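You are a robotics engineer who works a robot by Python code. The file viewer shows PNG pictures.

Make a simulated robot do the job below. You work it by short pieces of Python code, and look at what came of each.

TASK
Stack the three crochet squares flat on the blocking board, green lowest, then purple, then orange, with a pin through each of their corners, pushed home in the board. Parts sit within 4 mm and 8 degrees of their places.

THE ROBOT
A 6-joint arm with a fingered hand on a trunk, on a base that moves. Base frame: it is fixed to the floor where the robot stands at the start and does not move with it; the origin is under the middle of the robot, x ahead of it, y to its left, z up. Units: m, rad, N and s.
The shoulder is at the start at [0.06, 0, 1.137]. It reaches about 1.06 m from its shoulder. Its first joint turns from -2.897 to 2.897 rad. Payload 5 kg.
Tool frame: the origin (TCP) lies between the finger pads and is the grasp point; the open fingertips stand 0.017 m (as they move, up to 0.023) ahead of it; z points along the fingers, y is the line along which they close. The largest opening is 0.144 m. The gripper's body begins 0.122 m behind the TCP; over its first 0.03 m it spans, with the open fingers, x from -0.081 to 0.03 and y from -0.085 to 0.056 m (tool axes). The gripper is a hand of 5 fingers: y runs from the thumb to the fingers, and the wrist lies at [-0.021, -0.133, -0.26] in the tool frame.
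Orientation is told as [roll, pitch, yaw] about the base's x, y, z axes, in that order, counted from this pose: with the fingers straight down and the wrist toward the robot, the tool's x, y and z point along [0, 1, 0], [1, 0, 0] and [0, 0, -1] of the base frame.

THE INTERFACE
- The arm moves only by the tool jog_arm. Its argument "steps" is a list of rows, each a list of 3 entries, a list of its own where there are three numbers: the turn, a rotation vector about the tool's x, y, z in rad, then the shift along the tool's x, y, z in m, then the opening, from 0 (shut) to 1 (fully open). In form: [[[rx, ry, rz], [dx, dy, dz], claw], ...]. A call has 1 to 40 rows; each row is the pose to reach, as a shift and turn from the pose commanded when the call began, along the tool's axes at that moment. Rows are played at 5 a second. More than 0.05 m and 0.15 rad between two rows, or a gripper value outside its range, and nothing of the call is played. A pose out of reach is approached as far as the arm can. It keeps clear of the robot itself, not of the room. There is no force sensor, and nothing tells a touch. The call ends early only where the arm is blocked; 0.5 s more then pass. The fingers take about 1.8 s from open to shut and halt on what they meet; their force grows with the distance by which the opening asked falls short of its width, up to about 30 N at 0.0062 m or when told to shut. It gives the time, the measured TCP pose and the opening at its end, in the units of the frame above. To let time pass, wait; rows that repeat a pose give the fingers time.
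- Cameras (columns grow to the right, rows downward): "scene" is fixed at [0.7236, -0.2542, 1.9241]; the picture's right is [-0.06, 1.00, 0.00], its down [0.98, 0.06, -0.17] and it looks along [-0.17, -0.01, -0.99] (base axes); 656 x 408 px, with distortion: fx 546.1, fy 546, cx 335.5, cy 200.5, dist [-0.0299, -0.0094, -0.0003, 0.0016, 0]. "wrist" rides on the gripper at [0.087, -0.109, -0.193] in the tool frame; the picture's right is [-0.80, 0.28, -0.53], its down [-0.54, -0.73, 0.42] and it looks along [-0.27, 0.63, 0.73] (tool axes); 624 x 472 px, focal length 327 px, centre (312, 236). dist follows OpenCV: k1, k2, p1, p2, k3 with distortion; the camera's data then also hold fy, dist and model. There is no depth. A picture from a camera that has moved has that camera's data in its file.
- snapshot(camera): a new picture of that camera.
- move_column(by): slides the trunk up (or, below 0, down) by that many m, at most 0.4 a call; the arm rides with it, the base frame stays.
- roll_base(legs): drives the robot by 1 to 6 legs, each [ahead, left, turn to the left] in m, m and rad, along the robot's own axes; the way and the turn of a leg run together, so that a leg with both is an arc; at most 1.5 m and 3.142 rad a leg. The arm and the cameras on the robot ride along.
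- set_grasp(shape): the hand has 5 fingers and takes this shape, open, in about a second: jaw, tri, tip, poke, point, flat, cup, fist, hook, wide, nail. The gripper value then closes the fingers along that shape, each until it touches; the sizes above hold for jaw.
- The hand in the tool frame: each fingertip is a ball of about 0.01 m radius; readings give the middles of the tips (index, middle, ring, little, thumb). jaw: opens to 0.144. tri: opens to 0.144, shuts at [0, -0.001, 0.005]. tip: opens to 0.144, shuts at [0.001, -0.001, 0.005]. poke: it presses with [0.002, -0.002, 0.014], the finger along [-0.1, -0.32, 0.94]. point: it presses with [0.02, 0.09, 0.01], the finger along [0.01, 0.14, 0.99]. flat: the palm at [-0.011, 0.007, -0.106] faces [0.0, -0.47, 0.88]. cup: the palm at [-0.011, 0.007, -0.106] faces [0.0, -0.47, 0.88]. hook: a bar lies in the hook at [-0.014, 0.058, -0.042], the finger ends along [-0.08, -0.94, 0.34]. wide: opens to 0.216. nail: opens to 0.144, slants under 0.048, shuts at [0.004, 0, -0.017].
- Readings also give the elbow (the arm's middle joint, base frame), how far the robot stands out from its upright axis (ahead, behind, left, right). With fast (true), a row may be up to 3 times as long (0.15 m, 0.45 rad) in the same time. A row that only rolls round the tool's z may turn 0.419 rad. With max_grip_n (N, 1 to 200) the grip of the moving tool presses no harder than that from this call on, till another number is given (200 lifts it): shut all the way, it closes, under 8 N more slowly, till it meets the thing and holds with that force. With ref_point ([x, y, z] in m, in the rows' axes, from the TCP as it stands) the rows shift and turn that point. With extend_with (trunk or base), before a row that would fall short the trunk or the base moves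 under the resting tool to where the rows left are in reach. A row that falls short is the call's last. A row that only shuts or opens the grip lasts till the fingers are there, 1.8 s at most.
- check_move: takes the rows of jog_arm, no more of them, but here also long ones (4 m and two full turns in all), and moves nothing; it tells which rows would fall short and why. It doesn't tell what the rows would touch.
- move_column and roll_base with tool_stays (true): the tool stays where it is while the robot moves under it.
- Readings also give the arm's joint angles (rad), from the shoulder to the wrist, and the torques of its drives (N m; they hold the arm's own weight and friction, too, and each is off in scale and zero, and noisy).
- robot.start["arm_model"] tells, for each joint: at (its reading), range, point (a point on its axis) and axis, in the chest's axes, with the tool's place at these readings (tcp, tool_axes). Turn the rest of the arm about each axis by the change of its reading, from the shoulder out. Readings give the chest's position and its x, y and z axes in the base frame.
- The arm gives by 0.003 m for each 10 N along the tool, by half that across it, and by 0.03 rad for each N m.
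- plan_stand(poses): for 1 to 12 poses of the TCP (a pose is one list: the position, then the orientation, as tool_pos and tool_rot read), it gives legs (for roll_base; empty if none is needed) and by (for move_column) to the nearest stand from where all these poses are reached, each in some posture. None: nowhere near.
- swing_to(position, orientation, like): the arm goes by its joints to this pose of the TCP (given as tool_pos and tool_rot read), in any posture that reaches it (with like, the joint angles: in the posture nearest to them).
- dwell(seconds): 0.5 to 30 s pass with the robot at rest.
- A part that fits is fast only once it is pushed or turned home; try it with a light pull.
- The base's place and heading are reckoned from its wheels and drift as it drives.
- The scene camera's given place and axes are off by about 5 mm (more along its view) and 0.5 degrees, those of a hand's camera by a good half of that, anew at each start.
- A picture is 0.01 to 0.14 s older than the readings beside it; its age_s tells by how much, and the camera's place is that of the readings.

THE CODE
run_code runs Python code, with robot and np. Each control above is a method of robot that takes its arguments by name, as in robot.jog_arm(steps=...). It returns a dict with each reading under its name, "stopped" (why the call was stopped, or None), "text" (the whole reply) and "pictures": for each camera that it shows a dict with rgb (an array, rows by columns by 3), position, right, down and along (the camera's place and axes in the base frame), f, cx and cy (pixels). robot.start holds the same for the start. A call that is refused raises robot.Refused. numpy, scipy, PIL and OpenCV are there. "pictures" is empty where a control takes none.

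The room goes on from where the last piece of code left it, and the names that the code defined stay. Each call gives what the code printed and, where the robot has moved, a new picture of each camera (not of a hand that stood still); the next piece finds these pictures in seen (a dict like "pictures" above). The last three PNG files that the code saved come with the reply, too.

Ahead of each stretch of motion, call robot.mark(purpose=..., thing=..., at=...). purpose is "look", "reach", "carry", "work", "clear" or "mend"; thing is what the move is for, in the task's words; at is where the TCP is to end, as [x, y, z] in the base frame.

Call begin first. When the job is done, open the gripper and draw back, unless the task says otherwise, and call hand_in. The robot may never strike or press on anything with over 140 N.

Request:
begin()

```text
The code runs in /workdir/runs/start0.
clock: 0.0
tool_pos: [0.0063, -0.4629, 1.1428]
tool_rot: [0.003, 0.0, 0.0]
grip_width: 0.1438
shape: jaw
fingertips: [[0.0092, 0.0813, 0.0049], [-0.0157, 0.0806, 0.006], [-0.0389, 0.0831, -0.0005], [-0.0612, 0.0805, -0.0269], [0.0, -0.0838, 0.0036]]
joint angles: [1.937, 0.211, 0.0, 1.628, -0.016, 1.904, -2.634]
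joint torques: [-1.15, -20.02, -1.33, -12.9, 2.0, 1.79, -0.02]
elbow: [0.02, -0.1037, 1.4733]
trunk travel left (down, up): [-0.546, 0.044]
robot x, y, heading: [-0.0014, -0.0016, 0.002]
stands out: [0.319, 0.319, 0.319, 0.552]
chest position: [-0.0005, -0.0006, 1.1367]
chest axes: [[1.0, 0.0, 0.0008], [0.0, 1.0, 0.0009], [-0.0008, -0.0009, 1.0]]
at 0 s; pictures: scene, wrist
```

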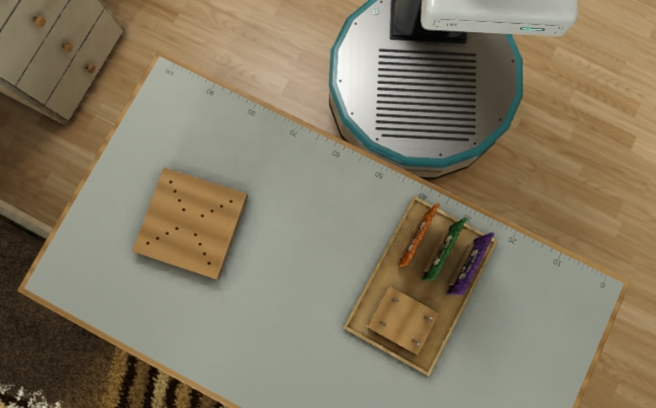

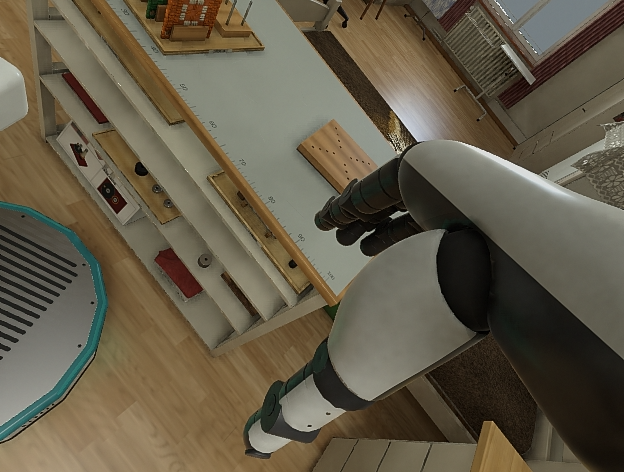

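```python
import cv2, json
from PIL import Image
S=robot.start
print(S.keys())
print(S['arm_model'])
for k,v in S['pictures'].items():
    print(k,{a:b for a,b in v.items() if a!='rgb'})
def crop(img,x0,y0,x1,y1,s,name):
    im=Image.fromarray(img[y0:y1,x0:x1]).resize(((x1-x0)*s,(y1-y0)*s),Image.BICUBIC); im.save(name)
sc=S['pictures']['scene']['rgb']; wr=S['pictures']['wrist']['rgb']
crop(sc,335,185,505,385,6,'a.png')
crop(sc,125,155,260,290,7,'b.png')
crop(wr,120,0,400,220,4,'c.png')
```

```text
dict_keys(['stopped', 'text', 'clock', 'tool_pos', 'tool_rot', 'grip_width', 'shape', 'fingertips', 'joint angles', 'joint torques', 'elbow', 'trunk travel left (down, up)', 'robot x, y, heading', 'stands out', 'chest position', 'chest axes', 'pictures', 'arm_model'])
{'at': [1.93749, 0.21101, 0.0, 1.62857, -0.01606, 1.90485, -2.63423], 'range': [[-2.86234, 2.86234], [-1.46608, 2.05949], [0.0, 0.0], [0.03491, 2.56563], [-2.86234, 2.86234], [-2.86234, 2.86234], [-3.00197, 3.00197]], 'point': [[0.0607, 0.0009, -0.1714], [0.0609, 0.001, 0.0002], [0.053, -0.0196, 0.104], [0.0208, -0.1036, 0.338], [-0.0283, -0.2314, 0.341], [-0.1247, -0.4826, 0.2672], [-0.0827, -0.4827, 0.2113]], 'axis': [[-0.0008, -0.0009, -1.0], [0.9335, -0.3585, -0.0004], [0.0, 0.0, 0.0], [0.9335, -0.3585, -0.0004], [-0.3458, -0.9003, -0.2645], [0.6366, -0.7572, -0.1461], [0.6012, -0.0009, -0.7991]], 'slides': [False, False, False, False, False, False, False], 'tcp': [0.0084, -0.4616, 0.0069], 'tool_axes': [[0.0004, 1.0, -0.0009], [1.0, -0.0004, -0.0008], [-0.0008, -0.0009, -1.0]]}
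scene {'position': array([ 0.7236, -0.2542,  1.9241]), 'right': array([-0.0624,  0.998 ,  0.    ]), 'down': array([ 0.984 ,  0.0616, -0.1671]), 'along': array([-0.1668, -0.0104, -0.9859]), 'f': 546.1, 'cx': 335.5, 'cy': 200.5, 'fy': 546.0, 'dist': array([-0.0299, -0.0094, -0.0003,  0.0016,  0.    ]), 'model': 'radial', 'age_s': 0.08}
wrist {'position': array([-0.103 , -0.3764,  1.3359]), 'right': array([ 0.2836, -0.7968,  0.5337]), 'down': array([-0.7244, -0.5426, -0.4252]), 'along': array([ 0.6283, -0.266 , -0.731 ]), 'f': 327.0, 'cx': 312.0, 'cy': 236.0, 'age_s': 0.073}
at 0 s; pictures: a.png, b.png, c.png
```

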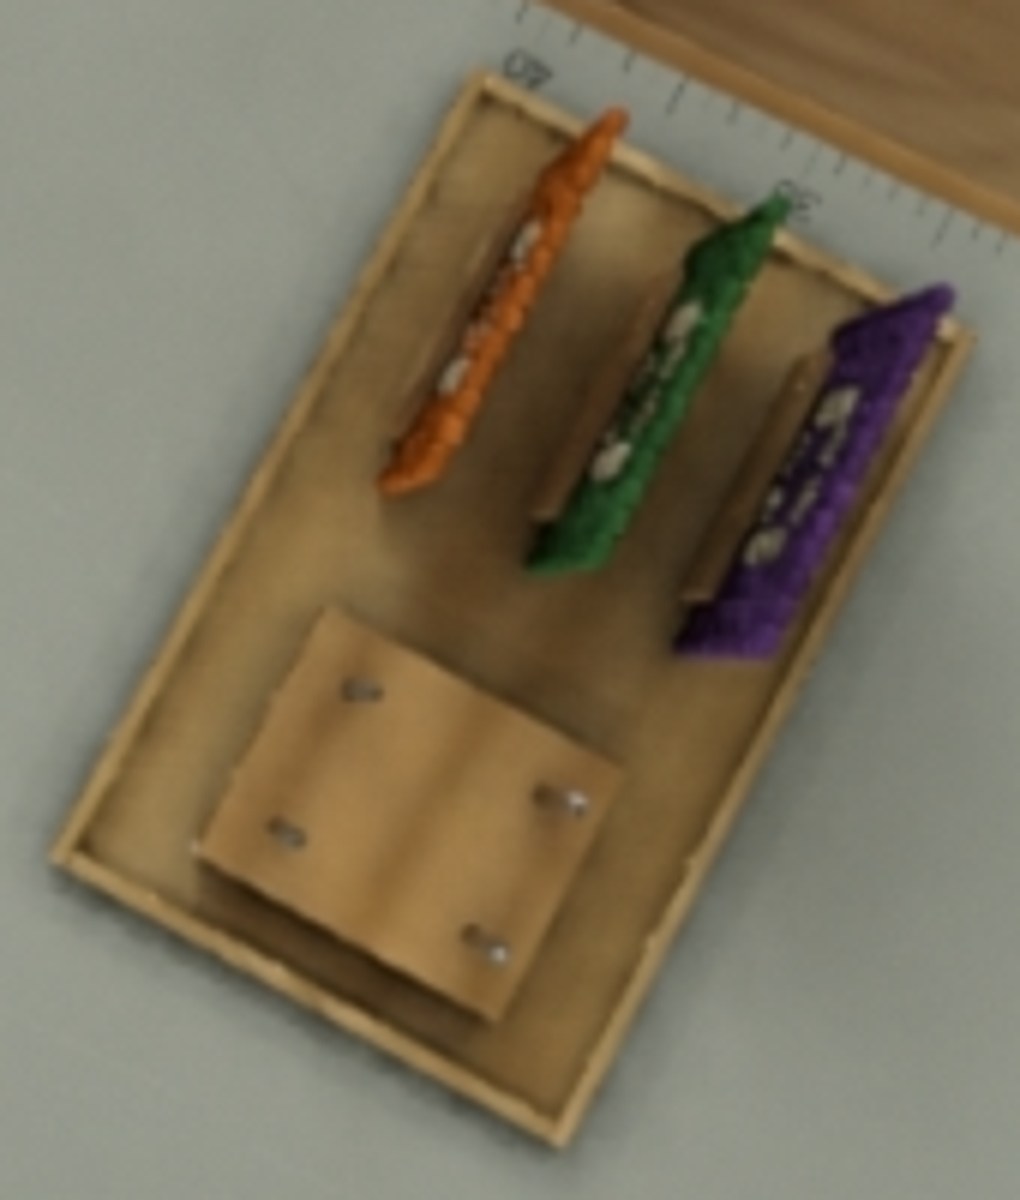

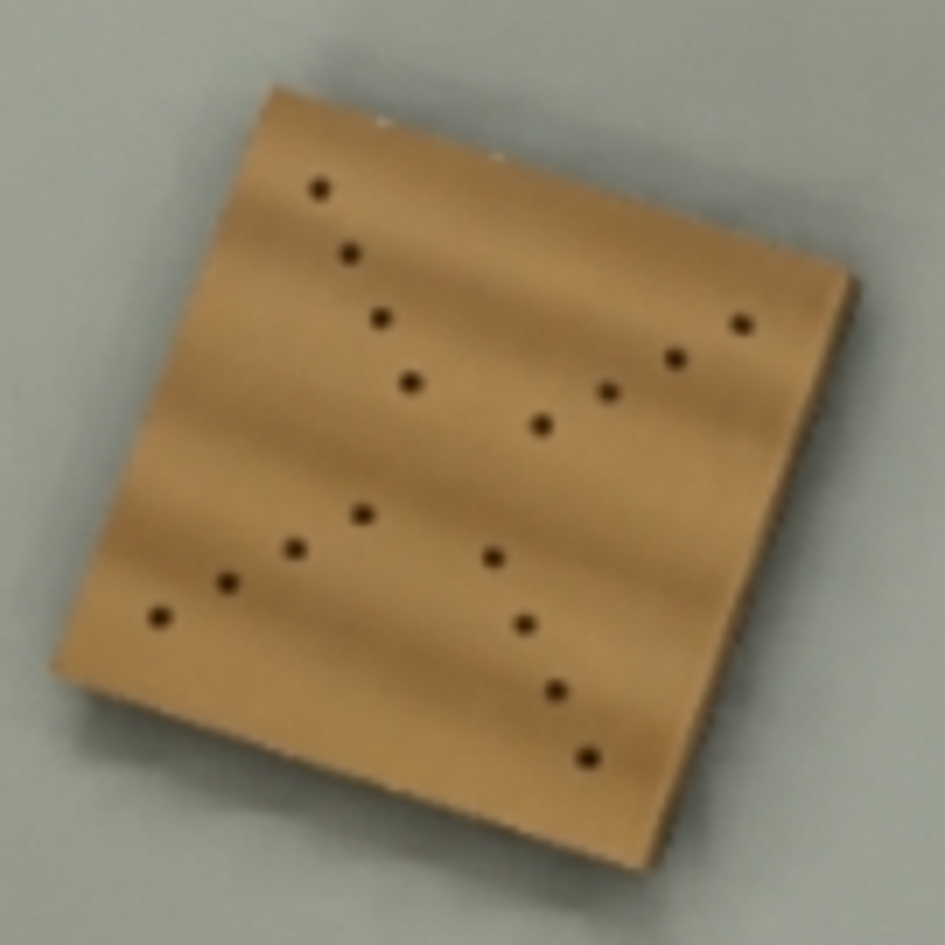

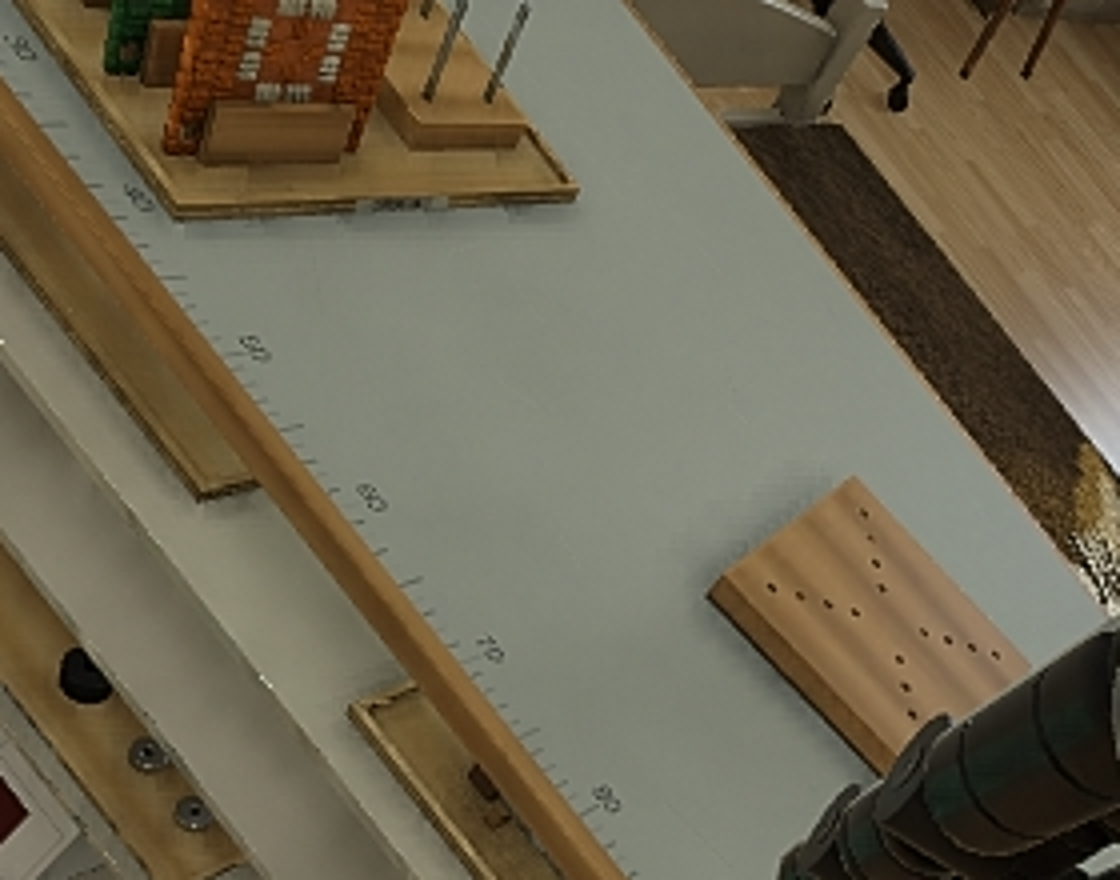

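```python
from scipy.spatial.transform import Rotation as Rot
from scipy.optimize import least_squares
np.set_printoptions(precision=4,suppress=True,linewidth=160)
def camR(c):
    R=np.stack([c['right'],c['down'],c['along']],1).astype(float)
    u,s,vt=np.linalg.svd(R); return u@vt
def ray(c,uv):
    uv=np.array(uv,float).reshape(-1,1,2)
    K=np.array([[c['f'],0,c['cx']],[0,c.get('fy',c['f']),c['cy']],[0,0,1]])
    d=np.array(c.get('dist',np.zeros(5)),float)
    n=cv2.undistortPoints(uv,K,d).reshape(-1,2)
    v=np.c_[n,np.ones(len(n))]@camR(c).T
    return v/np.linalg.norm(v,axis=1,keepdims=True)
def proj(c,P):
    P=np.array(P,float).reshape(-1,3)
    q=(P-c['position'])@camR(c)
    K=np.array([[c['f'],0,c['cx']],[0,c.get('fy',c['f']),c['cy']],[0,0,1]])
    d=np.array(c.get('dist',np.zeros(5)),float)
    return cv2.projectPoints(q,np.zeros(3),np.zeros(3),K,d)[0].reshape(-1,2)
def onz(c,uv,z):
    v=ray(c,uv); p=np.array(c['position']); t=(z-p[2])/v[:,2]
    return p+v*t[:,None]
def tri(obs):
    A=np.zeros((3,3));b=np.zeros(3)
    for c,uv in obs:
        v=ray(c,uv)[0];M=np.eye(3)-np.outer(v,v);A+=M;b+=M@c['position']
    X=np.linalg.solve(A,b)
    return X,[np.round(proj(c,X)[0]-uv,1) for c,uv in obs]
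SC0=S['pictures']['scene'];WR0=S['pictures']['wrist']
def un(x,y,x0,y0,s): return np.array([x0+(x+.5)/s-.5,y0+(y+.5)/s-.5])
def blob(img,uv,r=3,dark=True):
    g=img.astype(float).mean(2) if img.ndim==3 else img.astype(float)
    u,v=uv
    for _ in range(4):
        iu,iv=int(round(u)),int(round(v))
        p=g[iv-r:iv+r+1,iu-r:iu+r+1]
        bg=np.median(np.r_[p[0],p[-1],p[:,0],p[:,-1]])
        w=(bg-p) if dark else (p-bg)
        w=np.clip(w-0.2*w.max(),0,None)
        yy,xx=np.mgrid[iv-r:iv+r+1,iu-r:iu+r+1]
        u,v=(w*xx).sum()/w.sum(),(w*yy).sum()/w.sum()
    return np.array([u,v])
hs={'A':[(319,189),(350,254),(381,318),(411,383)],'B':[(742,324),(675,358),(609,392),(541,425)],'C':[(588,757),(556,691),(525,624),(493,557)],'D':[(160,617),(228,583),(295,549),(363,514)]}
hw={'B':[(772,588),(800,596),(828,604),(855,612)],'C':[(864,513),(871,538),(876,563),(882,588)],'D':[(996,655),(972,648),(948,640),(924,633)],'A':[None,(912,715),(905,687),(899,659)]}
HS={k:[blob(sc,un(*p,125,155,7)) for p in v] for k,v in hs.items()}
HW0={k:[None if p is None else blob(wr,un(*p,120,0,4),2) for p in v] for k,v in hw.items()}
for k in 'ABCD':
    for i in range(4):
        if HW0[k][i] is not None: print(k,i,tri([(SC0,HS[k][i]),(WR0,HW0[k][i])]))
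print('tray corner near',tri([(SC0,un(480,75,335,185,6)),(WR0,un(175,208,120,0,4))]))
print('tray corner far',tri([(SC0,un(55,858,335,185,6)),(WR0,un(578,188,120,0,4))]))
print('block near',tri([(SC0,un(328,605,335,185,6)),(WR0,un(415,123,120,0,4))]))
print('block far',tri([(SC0,un(198,852,335,185,6)),(WR0,un(528,123,120,0,4))]))
print('pin base near',tri([(SC0,un(352,690,335,185,6)),(WR0,un(428,98,120,0,4))]))
print('pin base far',tri([(SC0,un(277,830,335,185,6)),(WR0,un(490,100,120,0,4))]))
print('pin top far',tri([(SC0,un(297,840,335,185,6)),(WR0,un(526,5,120,0,4))]))
print('table corner',tri([(SC0,(158,56)),(WR0,(332,306))]))
crop(wr,140,0,280,65,9,'a.png')
```

```text
A 1 (array([ 0.5421, -0.5886,  0.8466]), [array([1. , 0.2]), array([0.7, 0.3])])
A 2 (array([ 0.5601, -0.5779,  0.8465]), [array([0.8, 0.1]), array([0.6, 0.3])])
A 3 (array([ 0.5782, -0.5672,  0.8472]), [array([0.8, 0.1]), array([0.6, 0.3])])
B 0 (array([ 0.5556, -0.4731,  0.8477]), [array([1.1, 0.1]), array([0.8, 0.4])])
B 1 (array([ 0.5668, -0.4911,  0.8475]), [array([1.2, 0.1]), array([0.9, 0.4])])
B 2 (array([ 0.5774, -0.5093,  0.8476]), [array([1.1, 0.1]), array([0.8, 0.4])])
B 3 (array([ 0.5881, -0.5278,  0.8477]), [array([1. , 0.1]), array([0.7, 0.3])])
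C 0 (array([ 0.6813, -0.5052,  0.8488]), [array([0.8, 0.1]), array([0.5, 0.3])])
C 1 (array([ 0.6633, -0.5163,  0.8486]), [array([0.8, 0.1]), array([0.5, 0.3])])
C 2 (array([ 0.6451, -0.5271,  0.8479]), [array([0.8, 0.1]), array([0.5, 0.3])])
C 3 (array([ 0.6267, -0.5377,  0.8482]), [array([0.9, 0.1]), array([0.6, 0.3])])
D 0 (array([ 0.6497, -0.6316,  0.8475]), [array([0.6, 0.1]), array([0.4, 0.2])])
D 1 (array([ 0.6389, -0.613 ,  0.8477]), [array([0.8, 0.1]), array([0.5, 0.2])])
D 2 (array([ 0.6281, -0.5946,  0.8476]), [array([0.9, 0.1]), array([0.6, 0.3])])
D 3 (array([ 0.617 , -0.5763,  0.8482]), [array([0.9, 0.1]), array([0.6, 0.3])])
tray corner near (array([ 0.5209, -0.1031,  0.8317]), [array([ 1.4, -0.3]), array([1.3, 0.9])])
tray corner far (array([ 0.7888, -0.2322,  0.8372]), [array([ 1. , -0.1]), array([0.6, 0.4])])
block near (array([ 0.7018, -0.1473,  0.8499]), [array([ 1.8, -0.3]), array([1.3, 1. ])])
block far (array([ 0.783 , -0.1872,  0.8531]), [array([ 0.9, -0.1]), array([0.6, 0.4])])
pin base near (array([ 0.7288, -0.14  ,  0.8526]), [array([ 1.1, -0.2]), array([0.8, 0.6])])
pin base far (array([ 0.7746, -0.1623,  0.853 ]), [array([ 0.9, -0.1]), array([0.6, 0.5])])
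pin top far (array([ 0.774 , -0.1609,  0.9163]), [array([ 1.3, -0.2]), array([0.8, 0.7])])
table corner (array([ 0.2342, -0.6756,  0.7938]), [array([1.3, 0.5]), array([1.3, 0.6])])
at 0 s; pictures: a.png
```

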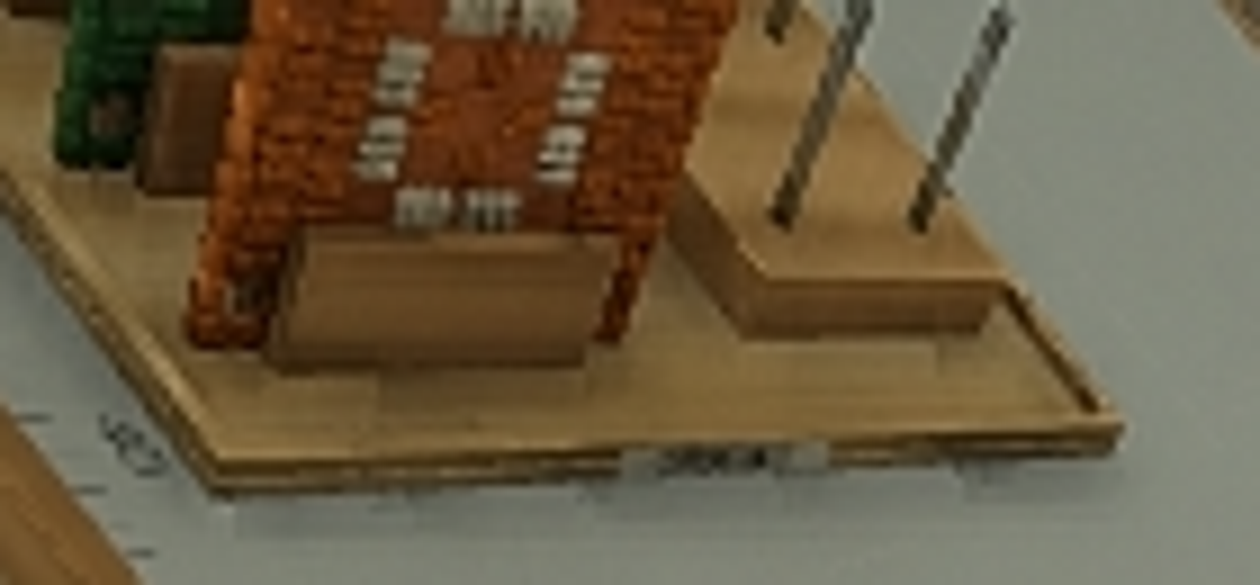

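```python
R0=np.array([[0,1,0],[1,0,0],[0,0,-1.]])
def Rof(rpy): return Rot.from_euler('xyz',rpy).as_matrix()@R0
def rpyof(R): return Rot.from_matrix(R@R0.T).as_euler('xyz')
def Ryaw(d): return Rof([0,0,np.radians(d)])
def Rflat(d,tilt=90):  # tool z pitched up from straight down toward heading d; thumb on top
    return Rof([0,-np.radians(tilt),np.radians(d)])
AM=S['arm_model']; q0=np.array(AM['at']); CH=np.array(S['chest position'])
def fk(q,ch=None,pts=False):
    ch=CH if ch is None else ch
    R=np.eye(3);t=np.zeros(3);P=[]
    for i in range(7):
        a=np.array(AM['axis'][i]);p=np.array(AM['point'][i])
        P.append(R@p+t+ch)
        if np.linalg.norm(a)<.5: continue
        Ri=Rot.from_rotvec(a/np.linalg.norm(a)*(q[i]-q0[i])).as_matrix()
        t=t+R@(p-Ri@p);R=R@Ri
    out=(R@np.array(AM['tcp'])+t+ch, R@np.array(AM['tool_axes']).T)
    return out+(np.array(P),) if pts else out
idx=[0,1,3,4,5,6]
def ik(p,R,qi,ch=None):
    def f(x):
        q=np.zeros(7);q[idx]=x
        pp,RR=fk(q,ch)
        return np.r_[pp-p,0.3*Rot.from_matrix(RR@R.T).as_rotvec()]
    rg=np.array(AM['range'])[idx]
    r=least_squares(f,np.clip(np.array(qi)[idx],rg[:,0]+1e-4,rg[:,1]-1e-4),bounds=(rg[:,0],rg[:,1]))
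    q=np.zeros(7);q[idx]=r.x
    return q,np.linalg.norm(r.fun)
print(Rflat(0))
# squares' top edges
for n,a,b in [('orange',(620,112),(440,480)),('green',(785,200),(603,565)),('purple',(945,288),(768,655))]:
    P=onz(SC0,[un(*a,335,185,6),un(*b,335,185,6)],0.955); d=P[1]-P[0]
    print(n,P.mean(0),np.linalg.norm(d),np.degrees(np.arctan2(d[1],d[0])))
P=onz(WR0,[un(188,345,140,0,9),un(615,340,140,0,9)],0.832);print(P,np.linalg.norm(P[1]-P[0]))
pins0=onz(SC0,[un(*p,335,185,6) for p in [(352,690),(277,830),(545,795),(474,935)]],0.852);print(pins0)
for k in 'ABCD': print(k,onz(SC0,HS[k][1],0.8475))
def trypath(poses,q=q0):
    p,R=fk(q)
    for (p1,R1) in poses:
        rv=Rot.from_matrix(R1@R.T).as_rotvec();worst=0;qs=[]
        for s in np.linspace(0,1,12)[1:]:
            q,e=ik(p+(np.array(p1)-p)*s,Rot.from_rotvec(rv*s).as_matrix()@R,q);worst=max(worst,e);qs.append(q)
        qs=np.array(qs)
        print(np.array(p1),'q',q.round(2),'err %.4f'%worst,'min|q6| %.2f'%np.abs(qs[:,5]).min())
        p,R=np.array(p1),R1
    return q
for y1 in (65,40,20):
    print('pick yaw',y1)
    q=trypath([([.73,-.14,.905],Ryaw(y1)),([.80,-.10,.905],Ryaw(y1)),([.639,-.613,.92],Ryaw(-35)),([.542,-.589,.92],Ryaw(-35))])
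print('squares')
trypath([([.62,-.04,.94],Ryaw(65)),([.55,-.54,.92],Rflat(-14.4))],q)
trypath([([.62,-.04,.94],Ryaw(-115)),([.615,-.505,.92],Rflat(-104.4))],q)
```

```text
[[ 0.  0.  1.]
 [ 1.  0.  0.]
 [ 0.  1. -0.]]
orange [ 0.6097 -0.105   0.955 ] 0.12340918040709488 -23.60817808802876
green [ 0.6324 -0.0556  0.955 ] 0.12239359428200261 -24.506274773653065
purple [ 0.6557 -0.0069  0.955 ] 0.1217498733547272 -24.238413855565287
[[ 0.5512 -0.0744  0.832 ]
 [ 0.664  -0.1276  0.832 ]] 0.1247024057384152
[[ 0.7293 -0.142   0.852 ]
 [ 0.775  -0.164   0.852 ]
 [ 0.7587 -0.0787  0.852 ]
 [ 0.8039 -0.0997  0.852 ]]
A [[ 0.542  -0.5903  0.8475]]
B [[ 0.5667 -0.4935  0.8475]]
C [[ 0.6632 -0.5181  0.8475]]
D [[ 0.6387 -0.6147  0.8475]]
pick yaw 65
[ 0.73  -0.14   0.905] q [ 0.4   0.92  0.    1.13  0.32  1.39 -2.25] err 0.0000 min|q6| 1.23
[ 0.8   -0.1    0.905] q [ 0.32  1.13  0.    0.75  0.25  1.49 -2.1 ] err 0.0000 min|q6| 1.40
[ 0.639 -0.613  0.92 ] q [ 0.88  1.02  0.    0.92  0.11  0.69 -0.64] err 0.0000 min|q6| 0.69
[ 0.542 -0.589  0.92 ] q [ 0.97  0.76  0.    1.37  0.39  0.52 -0.9 ] err 0.0000 min|q6| 0.52
pick yaw 40
[ 0.73  -0.14   0.905] q [ 0.4   0.75  0.    1.43  0.57  0.95 -1.88] err 0.0000 min|q6| 0.92
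[ 0.8   -0.1    0.905] q [ 0.3   0.9   0.    1.16  0.48  0.99 -1.71] err 0.0000 min|q6| 0.96
[ 0.639 -0.613  0.92 ] q [ 0.88  1.02  0.    0.92  0.11  0.69 -0.64] err 0.0000 min|q6| 0.65
[ 0.542 -0.589  0.92 ] q [ 0.97  0.76  0.    1.37  0.39  0.52 -0.9 ] err 0.0000 min|q6| 0.52
pick yaw 20
[ 0.73  -0.14   0.905] q [ 0.36  0.65  0.    1.6   0.71  0.62 -1.55] err 0.0000 min|q6| 0.62
[ 0.8   -0.1    0.905] q [ 0.26  0.79  0.    1.36  0.55  0.64 -1.31] err 0.0000 min|q6| 0.62
[ 0.639 -0.613  0.92 ] q [ 0.88  1.02  0.    0.92  0.11  0.69 -0.64] err 0.0000 min|q6| 0.56
[ 0.542 -0.589  0.92 ] q [ 0.97  0.76  0.    1.37  0.39  0.52 -0.9 ] err 0.0000 min|q6| 0.52
squares
[ 0.62 -0.04  0.94] q [ 0.32  0.51  0.    1.74  0.49  1.15 -2.26] err 0.0000 min|q6| 0.55
[ 0.55 -0.54  0.92] q [ 1.16  2.06  0.    0.08  1.73  2.02 -3.  ] err 0.1348 min|q6| 1.11
[ 0.62 -0.04  0.94] q [-0.15  0.64  0.    1.53 -1.04  1.67  1.86] err 0.0000 min|q6| 0.27
[ 0.615 -0.505  0.92 ] q [ 0.37  1.54  0.    0.87 -2.86  2.37  1.49] err 0.0493 min|q6| 1.75
at 0 s; pictures: none, as the robot has not moved
```

```python
def Rflat(d,tilt=90):  # fingers toward heading d, thumb on top
    return Rof([0,np.radians(tilt),np.radians(d+180)])
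print(Rflat(0))
q,_=ik(np.array([.62,-.04,.94]),Ryaw(65),[0.32,0.51,0,1.74,0.49,1.15,-2.26])
trypath([([.62,-.04,1.02],Ryaw(65)),([.615,-.505,.95],Rflat(-104.4)),([.615,-.505,.89],Rflat(-104.4))],q)
trypath([([.62,-.04,1.02],Ryaw(65)),([.55,-.54,.95],Rflat(-14.4))],q)
q,_=ik(np.array([.62,-.04,.94]),Ryaw(-115),[-0.15,0.64,0,1.53,-1.04,1.67,1.86])
trypath([([.62,-.04,1.02],Ryaw(-115)),([.55,-.54,.95],Rflat(-14.4))],q)
print(robot.check_move(steps=[[[0,0,0],[0.1,0.2,0.0],1.0]])['text'])
```

```text
[[-0. -0.  1.]
 [-1.  0. -0.]
 [ 0. -1. -0.]]
[ 0.62 -0.04  1.02] q [ 0.32  0.4   0.    1.69  0.38  1.29 -2.17] err 0.0000 min|q6| 1.16
[ 0.615 -0.505  0.95 ] q [ 0.38  1.05  0.    1.1  -1.44  1.34 -1.52] err 0.0000 min|q6| 1.30
[ 0.615 -0.505  0.89 ] q [ 0.38  1.16  0.    1.06 -1.45  1.3  -1.44] err 0.0000 min|q6| 1.30
[ 0.62 -0.04  1.02] q [ 0.32  0.4   0.    1.69  0.38  1.29 -2.17] err 0.0000 min|q6| 1.16
[ 0.55 -0.54  0.95] q [ 1.08  0.65  0.    1.87 -1.23 -0.74 -2.15] err 0.0614 min|q6| 0.19
[ 0.62 -0.04  1.02] q [-0.15  0.54  0.    1.47 -1.11  1.85  1.7 ] err 0.0000 min|q6| 1.69
[ 0.55 -0.54  0.95] q [1.08 0.65 0.   1.87 1.53 0.74 0.61] err 0.0000 min|q6| 0.45
every row is in reach
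fingertips at the last pose, as now bent (base frame): [[0.289, -0.354, 1.138], [0.29, -0.379, 1.137], [0.291, -0.402, 1.143], [0.288, -0.424, 1.169], [0.125, -0.363, 1.14]]
at 0 s; pictures: scene, wrist
```

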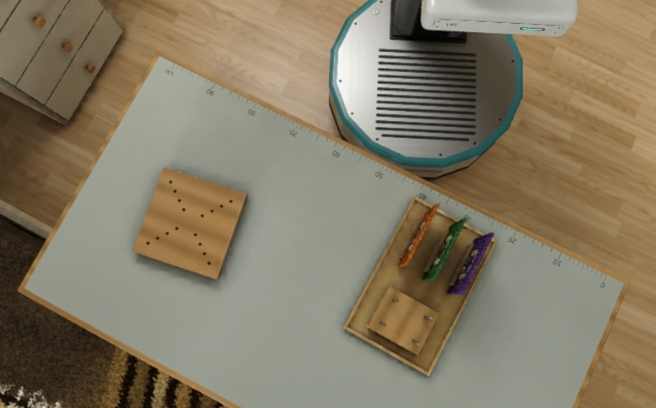

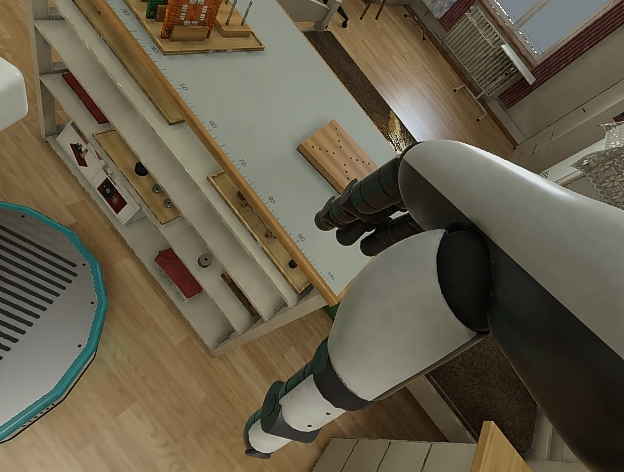

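```python
from scipy.interpolate import CubicSpline, PchipInterpolator
from scipy.spatial.transform import RotationSpline, Slerp
CP=np.array(S['tool_pos']);CR=Rof(S['tool_rot']);CG=1.0
LOG=[]
def send(poses,**kw):
    "poses: list of (p,R,claw) in base frame"
    global CP,CR,CG
    rows=[[ (Rot.from_matrix(CR.T@R).as_rotvec()).tolist(), (CR.T@(np.array(p)-CP)).tolist(), float(np.clip(g,0,1))] for p,R,g in poses]
    r=robot.jog_arm(steps=rows,**kw)
    if r['stopped']: 
        print('STOPPED',r['stopped']); print(r['text'])
        CP,CR=np.array(r['tool_pos']),Rof(r['tool_rot'])
    else:
        CP,CR,CG=np.array(poses[-1][0],float),poses[-1][1],poses[-1][2]
    LOG.append(r); return r
def show(r):
    print('t',r['clock'],'pos',r['tool_pos'],'rpy',np.degrees(r['tool_rot']).round(2),'w',r['grip_width'],'| pos-cmd mm',((np.array(r['tool_pos'])-CP)*1e3).round(1),'rot-cmd deg',np.degrees(Rot.from_matrix(Rof(r['tool_rot'])@CR.T).as_rotvec()).round(2))
    print(' tips',r['fingertips']);print(' q',r['joint angles'],'tau',r['joint torques'],'chest',r['chest position'])
def plan(wps,v=0.04,w=0.12,nmin=2,start=None):
    "smooth path through waypoints (p,R,claw); v,w = largest step per row"
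    W=[start or (CP,CR,CG)]+[(np.array(p,float),R,g) for p,R,g in wps]
    P=np.array([a[0] for a in W]);Rs=Rot.from_matrix([a[1] for a in W]);G=[a[2] for a in W]
    d=[max(np.linalg.norm(P[i+1]-P[i])/v,(Rs[i+1]*Rs[i].inv()).magnitude()/w,1e-3) for i in range(len(W)-1)]
    s=np.r_[0,np.cumsum(d)]
    fp=PchipInterpolator(s,P);fr=Slerp(s,Rs)
    ss=np.linspace(0,s[-1],800);pp=fp(ss);rr=fr(ss)
    c=np.r_[0,np.cumsum(np.maximum(np.linalg.norm(np.diff(pp,axis=0),axis=1)/v,(rr[1:]*rr[:-1].inv()).magnitude()/w)+1e-9)]
    L=c[-1];n=max(nmin,int(np.ceil(L+(1.6 if L>1.5 else 0))))
    k=np.arange(n)+.5;sp=np.minimum(1,np.minimum(k,n-k)/1.6);u=np.cumsum(sp)/sp.sum()*L
    st=np.clip(np.interp(u,c,ss),0,s[-1])
    return [(fp(t),fr(t).as_matrix(),float(np.interp(t,s,G))) for t in st]
def go(wps,v=0.04,w=0.12,nmin=2,**kw):
    r=send(plan(wps,v,w,nmin),**kw);show(r);return r
Rt=Rof(S['tool_rot']);CAMP=Rt.T@(WR0['position']-np.array(S['tool_pos']));CAMR=Rt.T@camR(WR0)
print(CAMP,CAMR.T)
def simcam(p,R):
    M=R@CAMR
    return dict(position=np.array(p)+R@CAMP,right=M[:,0],down=M[:,1],along=M[:,2],f=327.,cx=312.,cy=236.)
HB={k:onz(SC0,HS[k][1],0.8475)[0] for k in 'ABCD'}
oc=[[.553,-.080,.955],[.666,-.13,.955],[.553,-.080,.83],[.666,-.13,.83]]
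for p,y in [([.45,-.42,1.04],10),([.5,-.36,1.03],20),([.55,-.3,1.02],30),([.62,-.25,1.0],45)]:
    c=simcam(p,Ryaw(y));print(p,y,c['position']);print(' board',proj(c,list(HB.values())).round(0).tolist());print(' orange',proj(c,oc).round(0).tolist());print(' pins',proj(c,pins0).round(0).tolist())
```

```text
[ 0.0871 -0.1093 -0.1928] [[-0.7951  0.2836 -0.536 ]
 [-0.5439 -0.7244  0.4236]
 [-0.2682  0.6283  0.7302]]
[0.45, -0.42, 1.04] 10 [ 0.3272 -0.3532  1.2328]
 board [[352.0, 369.0], [309.0, 312.0], [346.0, 276.0], [383.0, 325.0]]
 orange [[43.0, 23.0], [170.0, 37.0], [50.0, 114.0], [151.0, 110.0]]
 pins [[190.0, 91.0], [219.0, 92.0], [171.0, 56.0], [199.0, 59.0]]
[0.5, -0.36, 1.03] 20 [ 0.3675 -0.3156  1.2228]
 board [[370.0, 464.0], [329.0, 389.0], [373.0, 349.0], [409.0, 411.0]]
 orange [[107.0, 72.0], [226.0, 90.0], [99.0, 152.0], [197.0, 153.0]]
 pins [[237.0, 138.0], [265.0, 140.0], [224.0, 102.0], [251.0, 106.0]]
[0.55, -0.3, 1.02] 30 [ 0.4118 -0.2792  1.2128]
 board [[370.0, 601.0], [331.0, 493.0], [387.0, 443.0], [423.0, 530.0]]
 orange [[142.0, 120.0], [263.0, 144.0], [126.0, 191.0], [225.0, 199.0]]
 pins [[269.0, 186.0], [298.0, 190.0], [261.0, 149.0], [288.0, 154.0]]
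[0.62, -0.25, 1.0] 45 [ 0.4811 -0.2657  1.1928]
 board [[279.0, 911.0], [263.0, 683.0], [361.0, 613.0], [388.0, 782.0]]
 orange [[140.0, 144.0], [276.0, 191.0], [123.0, 216.0], [232.0, 243.0]]
 pins [[283.0, 237.0], [315.0, 247.0], [285.0, 195.0], [314.0, 206.0]]
at 0 s; pictures: none, as the robot has not moved
```

```python
robot.mark(purpose="reach",thing="first pin",at=[0.775,-0.164,0.905])
r=robot.set_grasp(shape='tip');print(r['text'])
r=go([([0.45,-0.34,1.06],Ryaw(20),0.2)])
print(r['text'])
V1=robot.snapshot(camera='wrist');print(V1.keys())
```

```text
clock: 0.9
tool_pos: [0.0062, -0.4627, 1.1434]
tool_rot: [0.003, -0.002, -0.001]
grip_width: 0.1396
shape: tip
fingertips: [[-0.0003, 0.0758, 0.0064], [-0.0132, -0.0052, -0.0603], [-0.0365, -0.0101, -0.0759], [-0.0516, -0.0129, -0.0806], [0.0, -0.0838, 0.0036]]
joint angles: [1.937, 0.211, 0.0, 1.628, -0.016, 1.906, -2.634]
joint torques: [-1.52, -20.38, -1.67, -11.71, 1.95, 1.62, -0.17]
elbow: [0.02, -0.1037, 1.4733]
trunk travel left (down, up): [-0.546, 0.044]
robot x, y, heading: [-0.0014, -0.0016, 0.002]
stands out: [0.319, 0.319, 0.319, 0.552]
chest position: [-0.0005, -0.0006, 1.1367]
chest axes: [[1.0, 0.0, 0.0008], [0.0, 1.0, 0.0009], [-0.0008, -0.0009, 1.0]]
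t 4.9 pos [0.4519, -0.339, 1.056] rpy [ 0.   -0.06 19.65] w 0.0283 | pos-cmd mm [ 1.9  1.  -4. ] rot-cmd deg [ 0.02 -0.05 -0.35]
 tips [[0.0009, 0.0239, 0.0058], [-0.0121, -0.005, -0.0667], [-0.0352, -0.0105, -0.0774], [-0.0518, -0.0111, -0.0878], [0.0001, -0.0256, 0.0038]]
 q [0.976, 0.195, 0.0, 1.862, 0.405, 1.222, -2.032] tau [-1.92, -19.95, -0.89, -12.92, 1.78, 0.79, -0.18] chest [0.0006, -0.0014, 1.1366]
clock: 4.9
tool_pos: [0.4519, -0.339, 1.056]
tool_rot: [0.0, -0.001, 0.343]
grip_width: 0.0283
shape: tip
fingertips: [[0.0009, 0.0239, 0.0058], [-0.0121, -0.005, -0.0667], [-0.0352, -0.0105, -0.0774], [-0.0518, -0.0111, -0.0878], [0.0001, -0.0256, 0.0038]]
joint angles: [0.976, 0.195, 0.0, 1.862, 0.405, 1.222, -2.032]
joint torques: [-1.92, -19.95, -0.89, -12.92, 1.78, 0.79, -0.18]
elbow: [0.1209, -0.0899, 1.477]
joints allow a turn about the tool's z of: [0.873, -0.873]
trunk travel left (down, up): [-0.546, 0.044]
robot x, y, heading: [-0.0014, -0.0016, 0.002]
stands out: [0.52, 0.319, 0.319, 0.463]
chest position: [0.0006, -0.0014, 1.1366]
chest axes: [[1.0, 0.0001, -0.0004], [-0.0001, 1.0, 0.0006], [0.0004, -0.0006, 1.0]]
dict_keys(['stopped', 'text', 'taken', 'pictures'])
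at 5 s; pictures: scene, wrist
```

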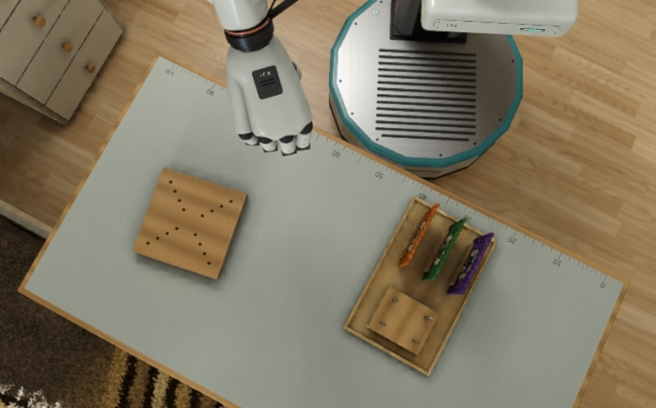

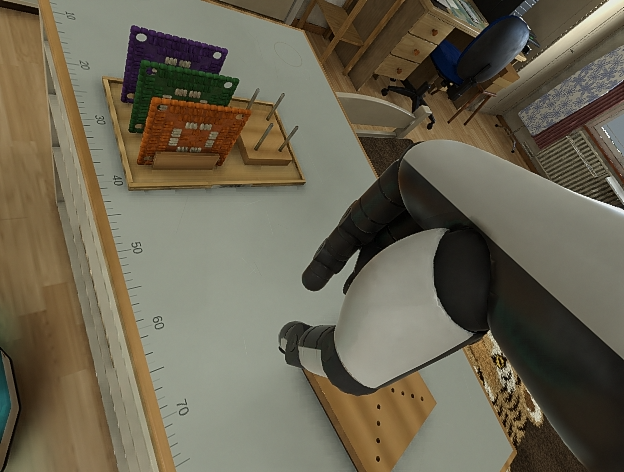

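```python
W1=seen['wrist'];print({a:b for a,b in W1.items() if a!='rgb'})
def avg(cam,n=4):
    L=[robot.snapshot(camera=cam)['pictures'][cam] for _ in range(n)]
    c=dict(L[-1]);c['rgb']=np.mean([l['rgb'] for l in L],0).round().astype(np.uint8);return c
W1=avg('wrist')
crop(W1['rgb'],110,15,260,180,7,'a.png');crop(W1['rgb'],230,75,320,190,9,'b.png');crop(W1['rgb'],260,250,450,472,5,'c.png')
```

```text
{'position': array([ 0.3196, -0.2946,  1.251 ]), 'right': array([ 0.5361, -0.6537,  0.534 ]), 'down': array([-0.4996, -0.7557, -0.4235]), 'along': array([ 0.6804, -0.0397, -0.7318]), 'f': 327.0, 'cx': 312.0, 'cy': 236.0, 'age_s': 0.064}
at 5 s; pictures: a.png, b.png, c.png
```

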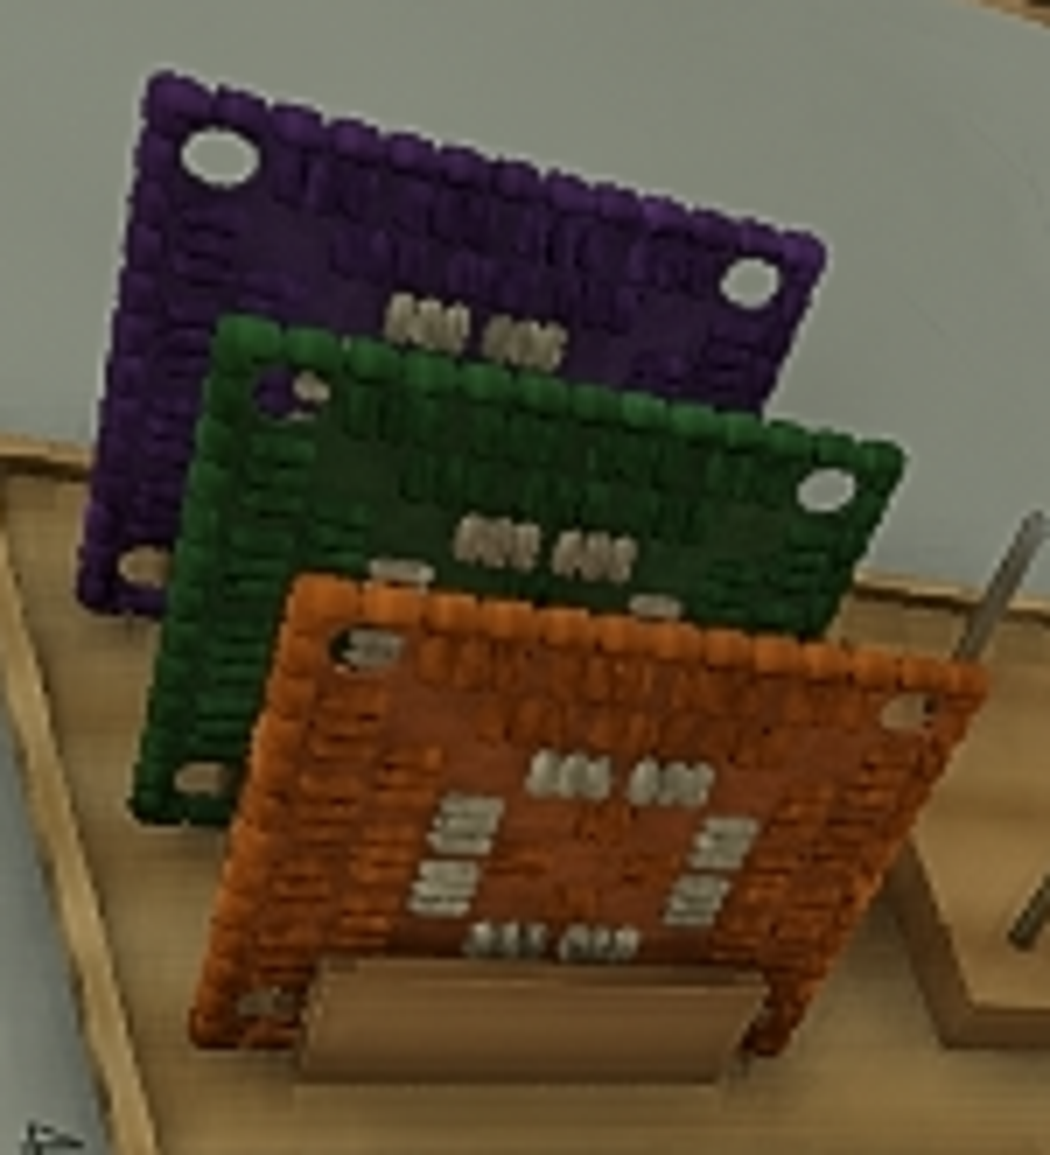

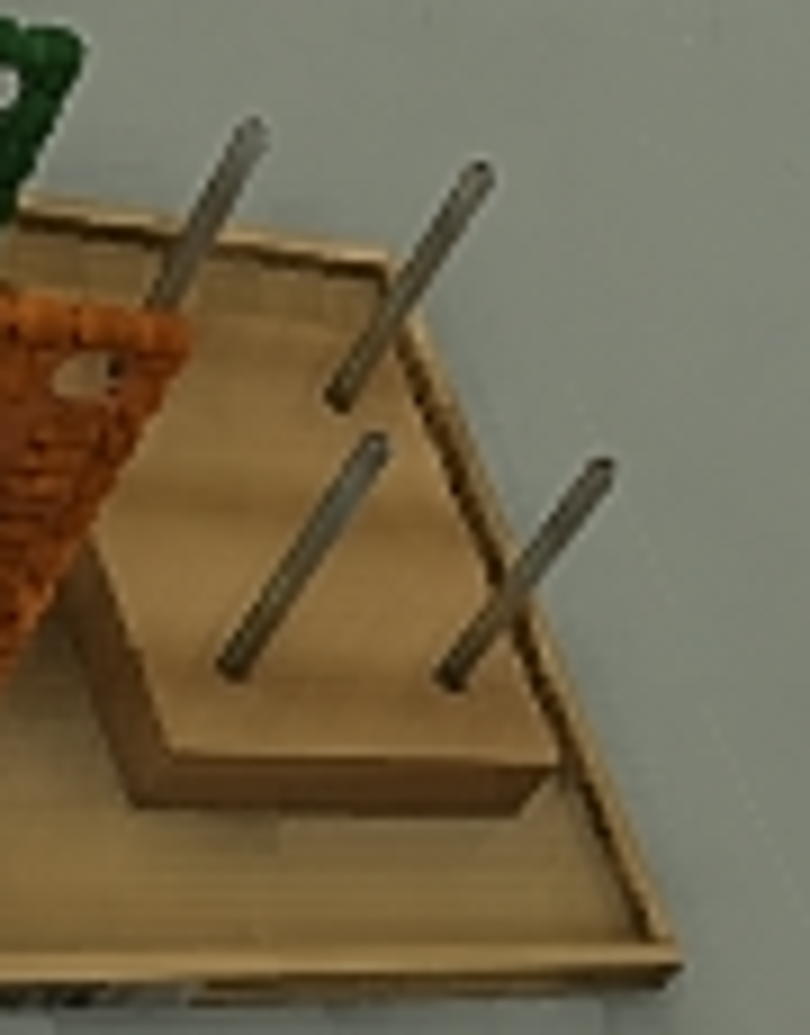

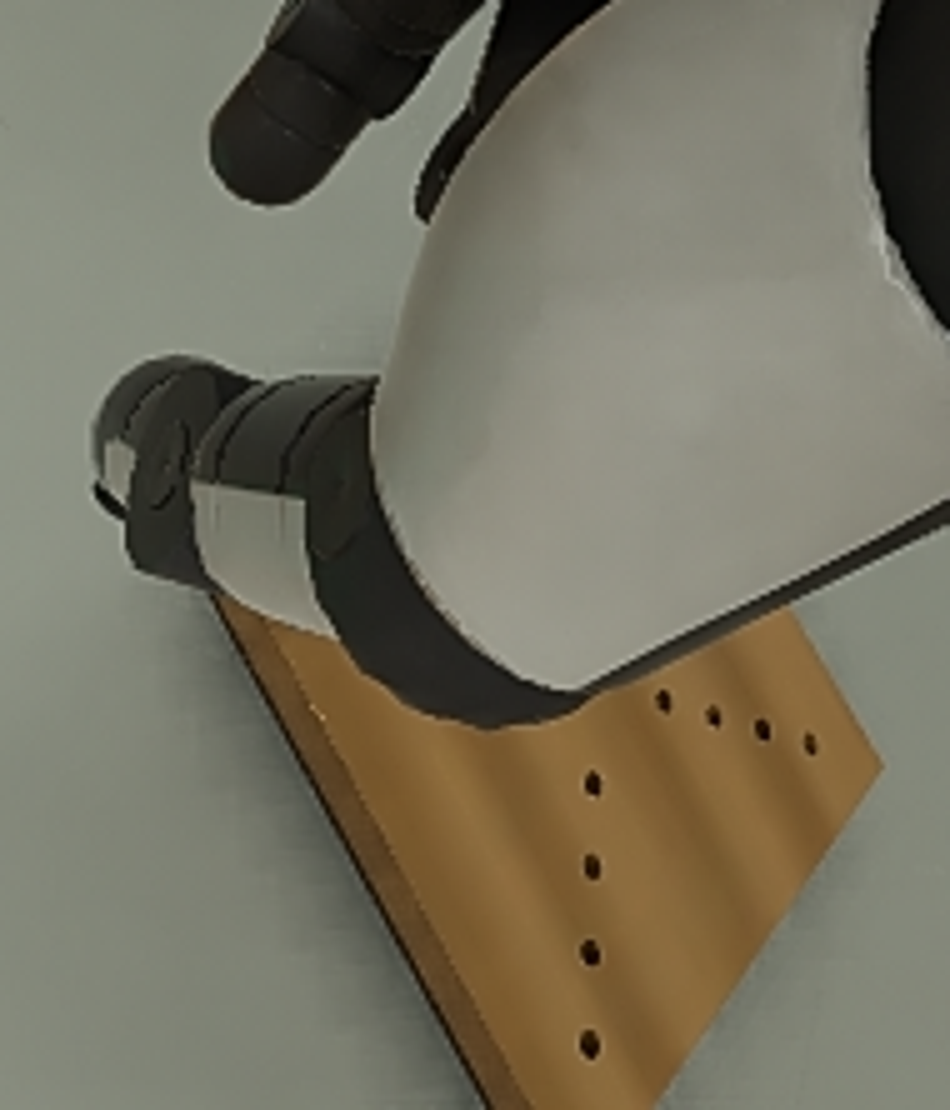

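```python
r1=LOG[-1]
HW1={'A':[blob(W1['rgb'],un(*p,260,250,5),4) for p in [(589,1045),(590,953),(591,867),(592,784)]],'D':[blob(W1['rgb'],un(*p,260,250,5),3) for p in [(810,744),(763,729),(713,717),(663,701)]]}
SG={'A':(-1,-1),'B':(-1,1),'C':(1,1),'D':(1,-1)}
HALF=[0.065,0.05,0.035,0.02]
VIEWS={'s0':SC0,'w0':WR0,'w1':W1}
OBS=[] # view, name, uv, sigma
for k in 'ABCD':
    for i in range(4):
        OBS.append(('s0',(k,i),HS[k][i],.15))
        if HW0[k][i] is not None: OBS.append(('w0',(k,i),HW0[k][i],.25))
        if k in HW1: OBS.append(('w1',(k,i),HW1[k][i],.2))
# pins: p1 near-right, p2 far-right, p3 near-left, p4 far-left
for n,p in zip(['b1','b2','b3','b4'],[(352,690),(277,830),(545,795),(474,935)]): OBS.append(('s0',n,un(*p,335,185,6),.8))
for n,p in zip(['t1','t2','t3','t4'],[(374,692),(297,840),(577,801),(500,952)]): OBS.append(('s0',n,un(*p,335,185,6),.6))
for n,p in [('b1',(233,670)),('b2',(451,679)),('b4',(339,400)),('t1',(377,441)),('t2',(602,467)),('t3',(252,125)),('t4',(481,170))]: OBS.append(('w1',n,un(*p,230,75,9),.4))
for n,p in [('b1',(782,218)),('b2',(918,222)),('b4',(776,33)),('t2',(1000,14))]: OBS.append(('w0',n,un(*p,140,0,9),.5))
PTS={}
for i in range(4): PTS['b%d'%(i+1)]=pins0[i].copy();PTS['t%d'%(i+1)]=pins0[i]+[0,0,.065]
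BRD=np.array([0.6027,-0.554,0.8475,np.radians(-14.3)])
def hole(k,i=1,B=None):
    B=BRD if B is None else B
    c,s=np.cos(B[3]),np.sin(B[3]);a,b=np.array(SG[k])*HALF[i]
    return np.array([B[0]+c*a-s*b,B[1]+s*a+c*b,B[2]])
def adj(c,d):
    R=camR(c);c2=dict(c);c2['position']=np.array(c['position'])+R@d[:3];R=R@Rot.from_rotvec(d[3:]).as_matrix()
    c2['right'],c2['down'],c2['along']=R[:,0],R[:,1],R[:,2];return c2
DW=np.zeros(6);DS=np.zeros(6);DV={}
def BA(verbose=True,sp=0.0005,sr=0.0012):
    global DW,DS,BRD,DV
    names=list(PTS);wv=[v for v in VIEWS if v[0]=='w']
    x0=np.r_[DW,DS,BRD,np.concatenate([PTS[n] for n in names]),np.zeros(6*len(wv))]
    def unp(x):
        return x[:6],x[6:12],x[12:16],dict(zip(names,x[16:16+3*len(names)].reshape(-1,3))),dict(zip(wv,x[16+3*len(names):].reshape(-1,6)))
    byv={v:[o for o in OBS if o[0]==v] for v in VIEWS}
    def f(x,rep=False):
        dw,ds,B,P,dv=unp(x);res=[]
        for v,L in byv.items():
            if not L: continue
            c=adj(VIEWS[v],dw+dv[v] if v[0]=='w' else ds)
            X=[hole(*o[1],B) if isinstance(o[1],tuple) else P[o[1]] for o in L]
            e=proj(c,X)-np.array([o[2] for o in L])
            if rep: print(v,'rms px %.2f max %.2f'%(np.sqrt((e**2).mean()),np.abs(e).max()),L[np.abs(e).max(1).argmax()][1],(dv[v]*1e3).round(1) if v in dv else '')
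            res.append((e/np.array([o[3] for o in L])[:,None]).ravel())
        res+= [dw/([.003]*3+[.005]*3),ds/([.005,.005,.008]+[.009]*3)]+[d/([sp]*3+[sr]*3) for d in dv.values()]
        for i in '1234':
            res.append((P['t'+i]-P['b'+i])[:2]/0.001);res.append([(P['b'+i][2]-P['b1'][2])/1e-4,(P['t'+i][2]-P['t1'][2])/3e-4])
        return np.concatenate(res)
    r=least_squares(f,x0,x_scale=1e-3,loss='soft_l1',f_scale=2.)
    DW,DS,BRD,P,DV=unp(r.x);PTS.update(P)
    if verbose:
        f(r.x,True);sd=np.sqrt(np.diag(np.linalg.inv(r.jac.T@r.jac)))
        print('DW',(DW*1e3).round(1),'sd',(sd[:6]*1e3).round(1));print('DS',(DS*1e3).round(1));print('board',BRD,np.degrees(BRD[3]),'sd',(sd[12:16]*1e3).round(1))
        for i,n in enumerate(names): print(n,PTS[n],(sd[16+3*i:19+3*i]*1e3).round(1))
BA()
def fitsq(c,uvs,which,x0):
    def pts(x):
        e=np.array([np.cos(x[3]),np.sin(x[3]),0])
        return np.array([x[:3]+e*a*x[4]/2+np.array([0,0,b*x[4]/2]) for a,b in which])
    return pts
c=adj(W1,DW+DV['w1']);s=adj(SC0,DS)
for n,a,b,hh in [('orange',(620,112),(440,480),[(366,648),(908,712),(268,1002)]),('green',(785,200),(603,565),[(290,390),(826,490),(204,778)]),('purple',(945,288),(768,655),[(220,157),(749,283),(148,567)])]:
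    P=onz(s,[un(*a,335,185,6),un(*b,335,185,6)],0.955);d=P[1]-P[0];nn=np.cross(d,[0,0,1]);nn/=np.linalg.norm(nn)
    v=ray(c,[un(*h,110,15,7) for h in hh]);X=c['position']+v*(((P[0]-c['position'])@nn)/(v@nn))[:,None]
    print(n,P.mean(0),X.round(4).tolist(),np.linalg.norm(X[0]-X[1]),np.linalg.norm(X[0]-X[2]))
```

```text
s0 rms px 0.15 max 0.65 b4 
w0 rms px 0.14 max 0.38 t2 [ 0.   0.1  0.1 -0.8 -0.1 -0.2]
w1 rms px 0.13 max 0.30 b1 [ 0.  -0.1 -0.   0.5  0.1  0.1]
DW [ 1.  -0.5  1.4 -4.9  0.3 -1.2] sd [2.7 2.6 2.8 2.7 2.3 2.9]
DS [ 0.4 -1.4 -1.2  1.3  1.5  7.6]
board [ 0.5973 -0.5534  0.8468 -0.2549] -14.606281053098883 sd [3.2 2.9 3.2 3.5]
b1 [ 0.7274 -0.1417  0.8479] [2.7 3.1 3.2]
t1 [ 0.7273 -0.1411  0.9118] [2.7 3.1 3.2]
b2 [ 0.7728 -0.1634  0.8479] [2.8 3.2 3.3]
t2 [ 0.7724 -0.1627  0.9117] [2.8 3.2 3.2]
b3 [ 0.7574 -0.0777  0.8479] [2.8 3.4 3.3]
t3 [ 0.7574 -0.0777  0.9119] [2.7 3.3 3.2]
b4 [ 0.803  -0.1003  0.8479] [2.8 3.3 3.3]
t4 [ 0.8029 -0.1     0.9118] [2.7 3.3 3.2]
orange [ 0.6082 -0.1034  0.955 ] [[0.5623, -0.0829, 0.9397], [0.6556, -0.1246, 0.9365], [0.5624, -0.083, 0.8404]] 0.10223740651379962 0.0993376736281734
green [ 0.6313 -0.0541  0.955 ] [[0.5861, -0.0331, 0.9404], [0.6776, -0.0757, 0.9385], [0.586, -0.033, 0.8398]] 0.10090956982920526 0.10062279531420086
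purple [ 0.655  -0.0056  0.955 ] [[0.6093, 0.0154, 0.9407], [0.7007, -0.0266, 0.9391], [0.6092, 0.0155, 0.8409]] 0.1006146910212783 0.09980431528615609
at 5 s; pictures: none, as the robot has not moved
```

```python
def sync(r=None):
    global CP,CR
    r=r or LOG[-1];CP=np.array(r['tool_pos'],float);CR=Rof(r['tool_rot'])
sync()
t=PTS['t2']
robot.mark(purpose="reach",thing="first pin",at=[t[0],t[1],0.907])
r=go([([0.70,-0.215,1.01],Ryaw(22),0.2),([t[0],t[1],0.945],Ryaw(22),0.2)])
W2=avg('wrist');R2=r
def mark_img(c,X,name,box,s,extra=None):
    x0,y0,x1,y1=box
    im=np.array(Image.fromarray(c['rgb'][y0:y1,x0:x1]).resize(((x1-x0)*s,(y1-y0)*s),Image.BICUBIC))
    if X is not None:
        for u,v in proj(c,X): cv2.drawMarker(im,(int((u-x0+.5)*s-.5),int((v-y0+.5)*s-.5)),(255,0,0),cv2.MARKER_CROSS,7,1)
    Image.fromarray(im).save(name)
c=adj(W2,DW);print({n:proj(c,p).round(1).tolist() for n,p in PTS.items()})
mark_img(c,list(PTS.values()),'a.png',(160,210,350,370),6)
```

```text
t 7.9 pos [0.7702, -0.1602, 0.9476] rpy [ 0.06  0.29 22.52] w 0.0283 | pos-cmd mm [-2.2  2.5  2.6] rot-cmd deg [-0.06  0.29  0.52]
 tips [[0.0009, 0.0239, 0.0058], [-0.0121, -0.005, -0.0667], [-0.0352, -0.0105, -0.0774], [-0.0518, -0.0111, -0.0878], [0.0001, -0.0256, 0.0038]]
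 q [0.37, 0.716, 0.0, 1.374, 0.501, 0.801, -1.447] tau [-1.02, -32.95, -1.59, -13.73, 1.21, -0.45, -0.1] chest [0.0013, 0.0001, 1.1366]
{'b1': [[202.7, 348.5]], 't1': [[228.2, 333.2]], 'b2': [[255.8, 332.6]], 't2': [[287.5, 316.5]], 'b3': [[184.6, 270.2]], 't3': [[205.2, 241.8]], 'b4': [[236.9, 263.4]], 't4': [[263.8, 236.7]]}
at 8 s; pictures: scene, wrist, a.png
```

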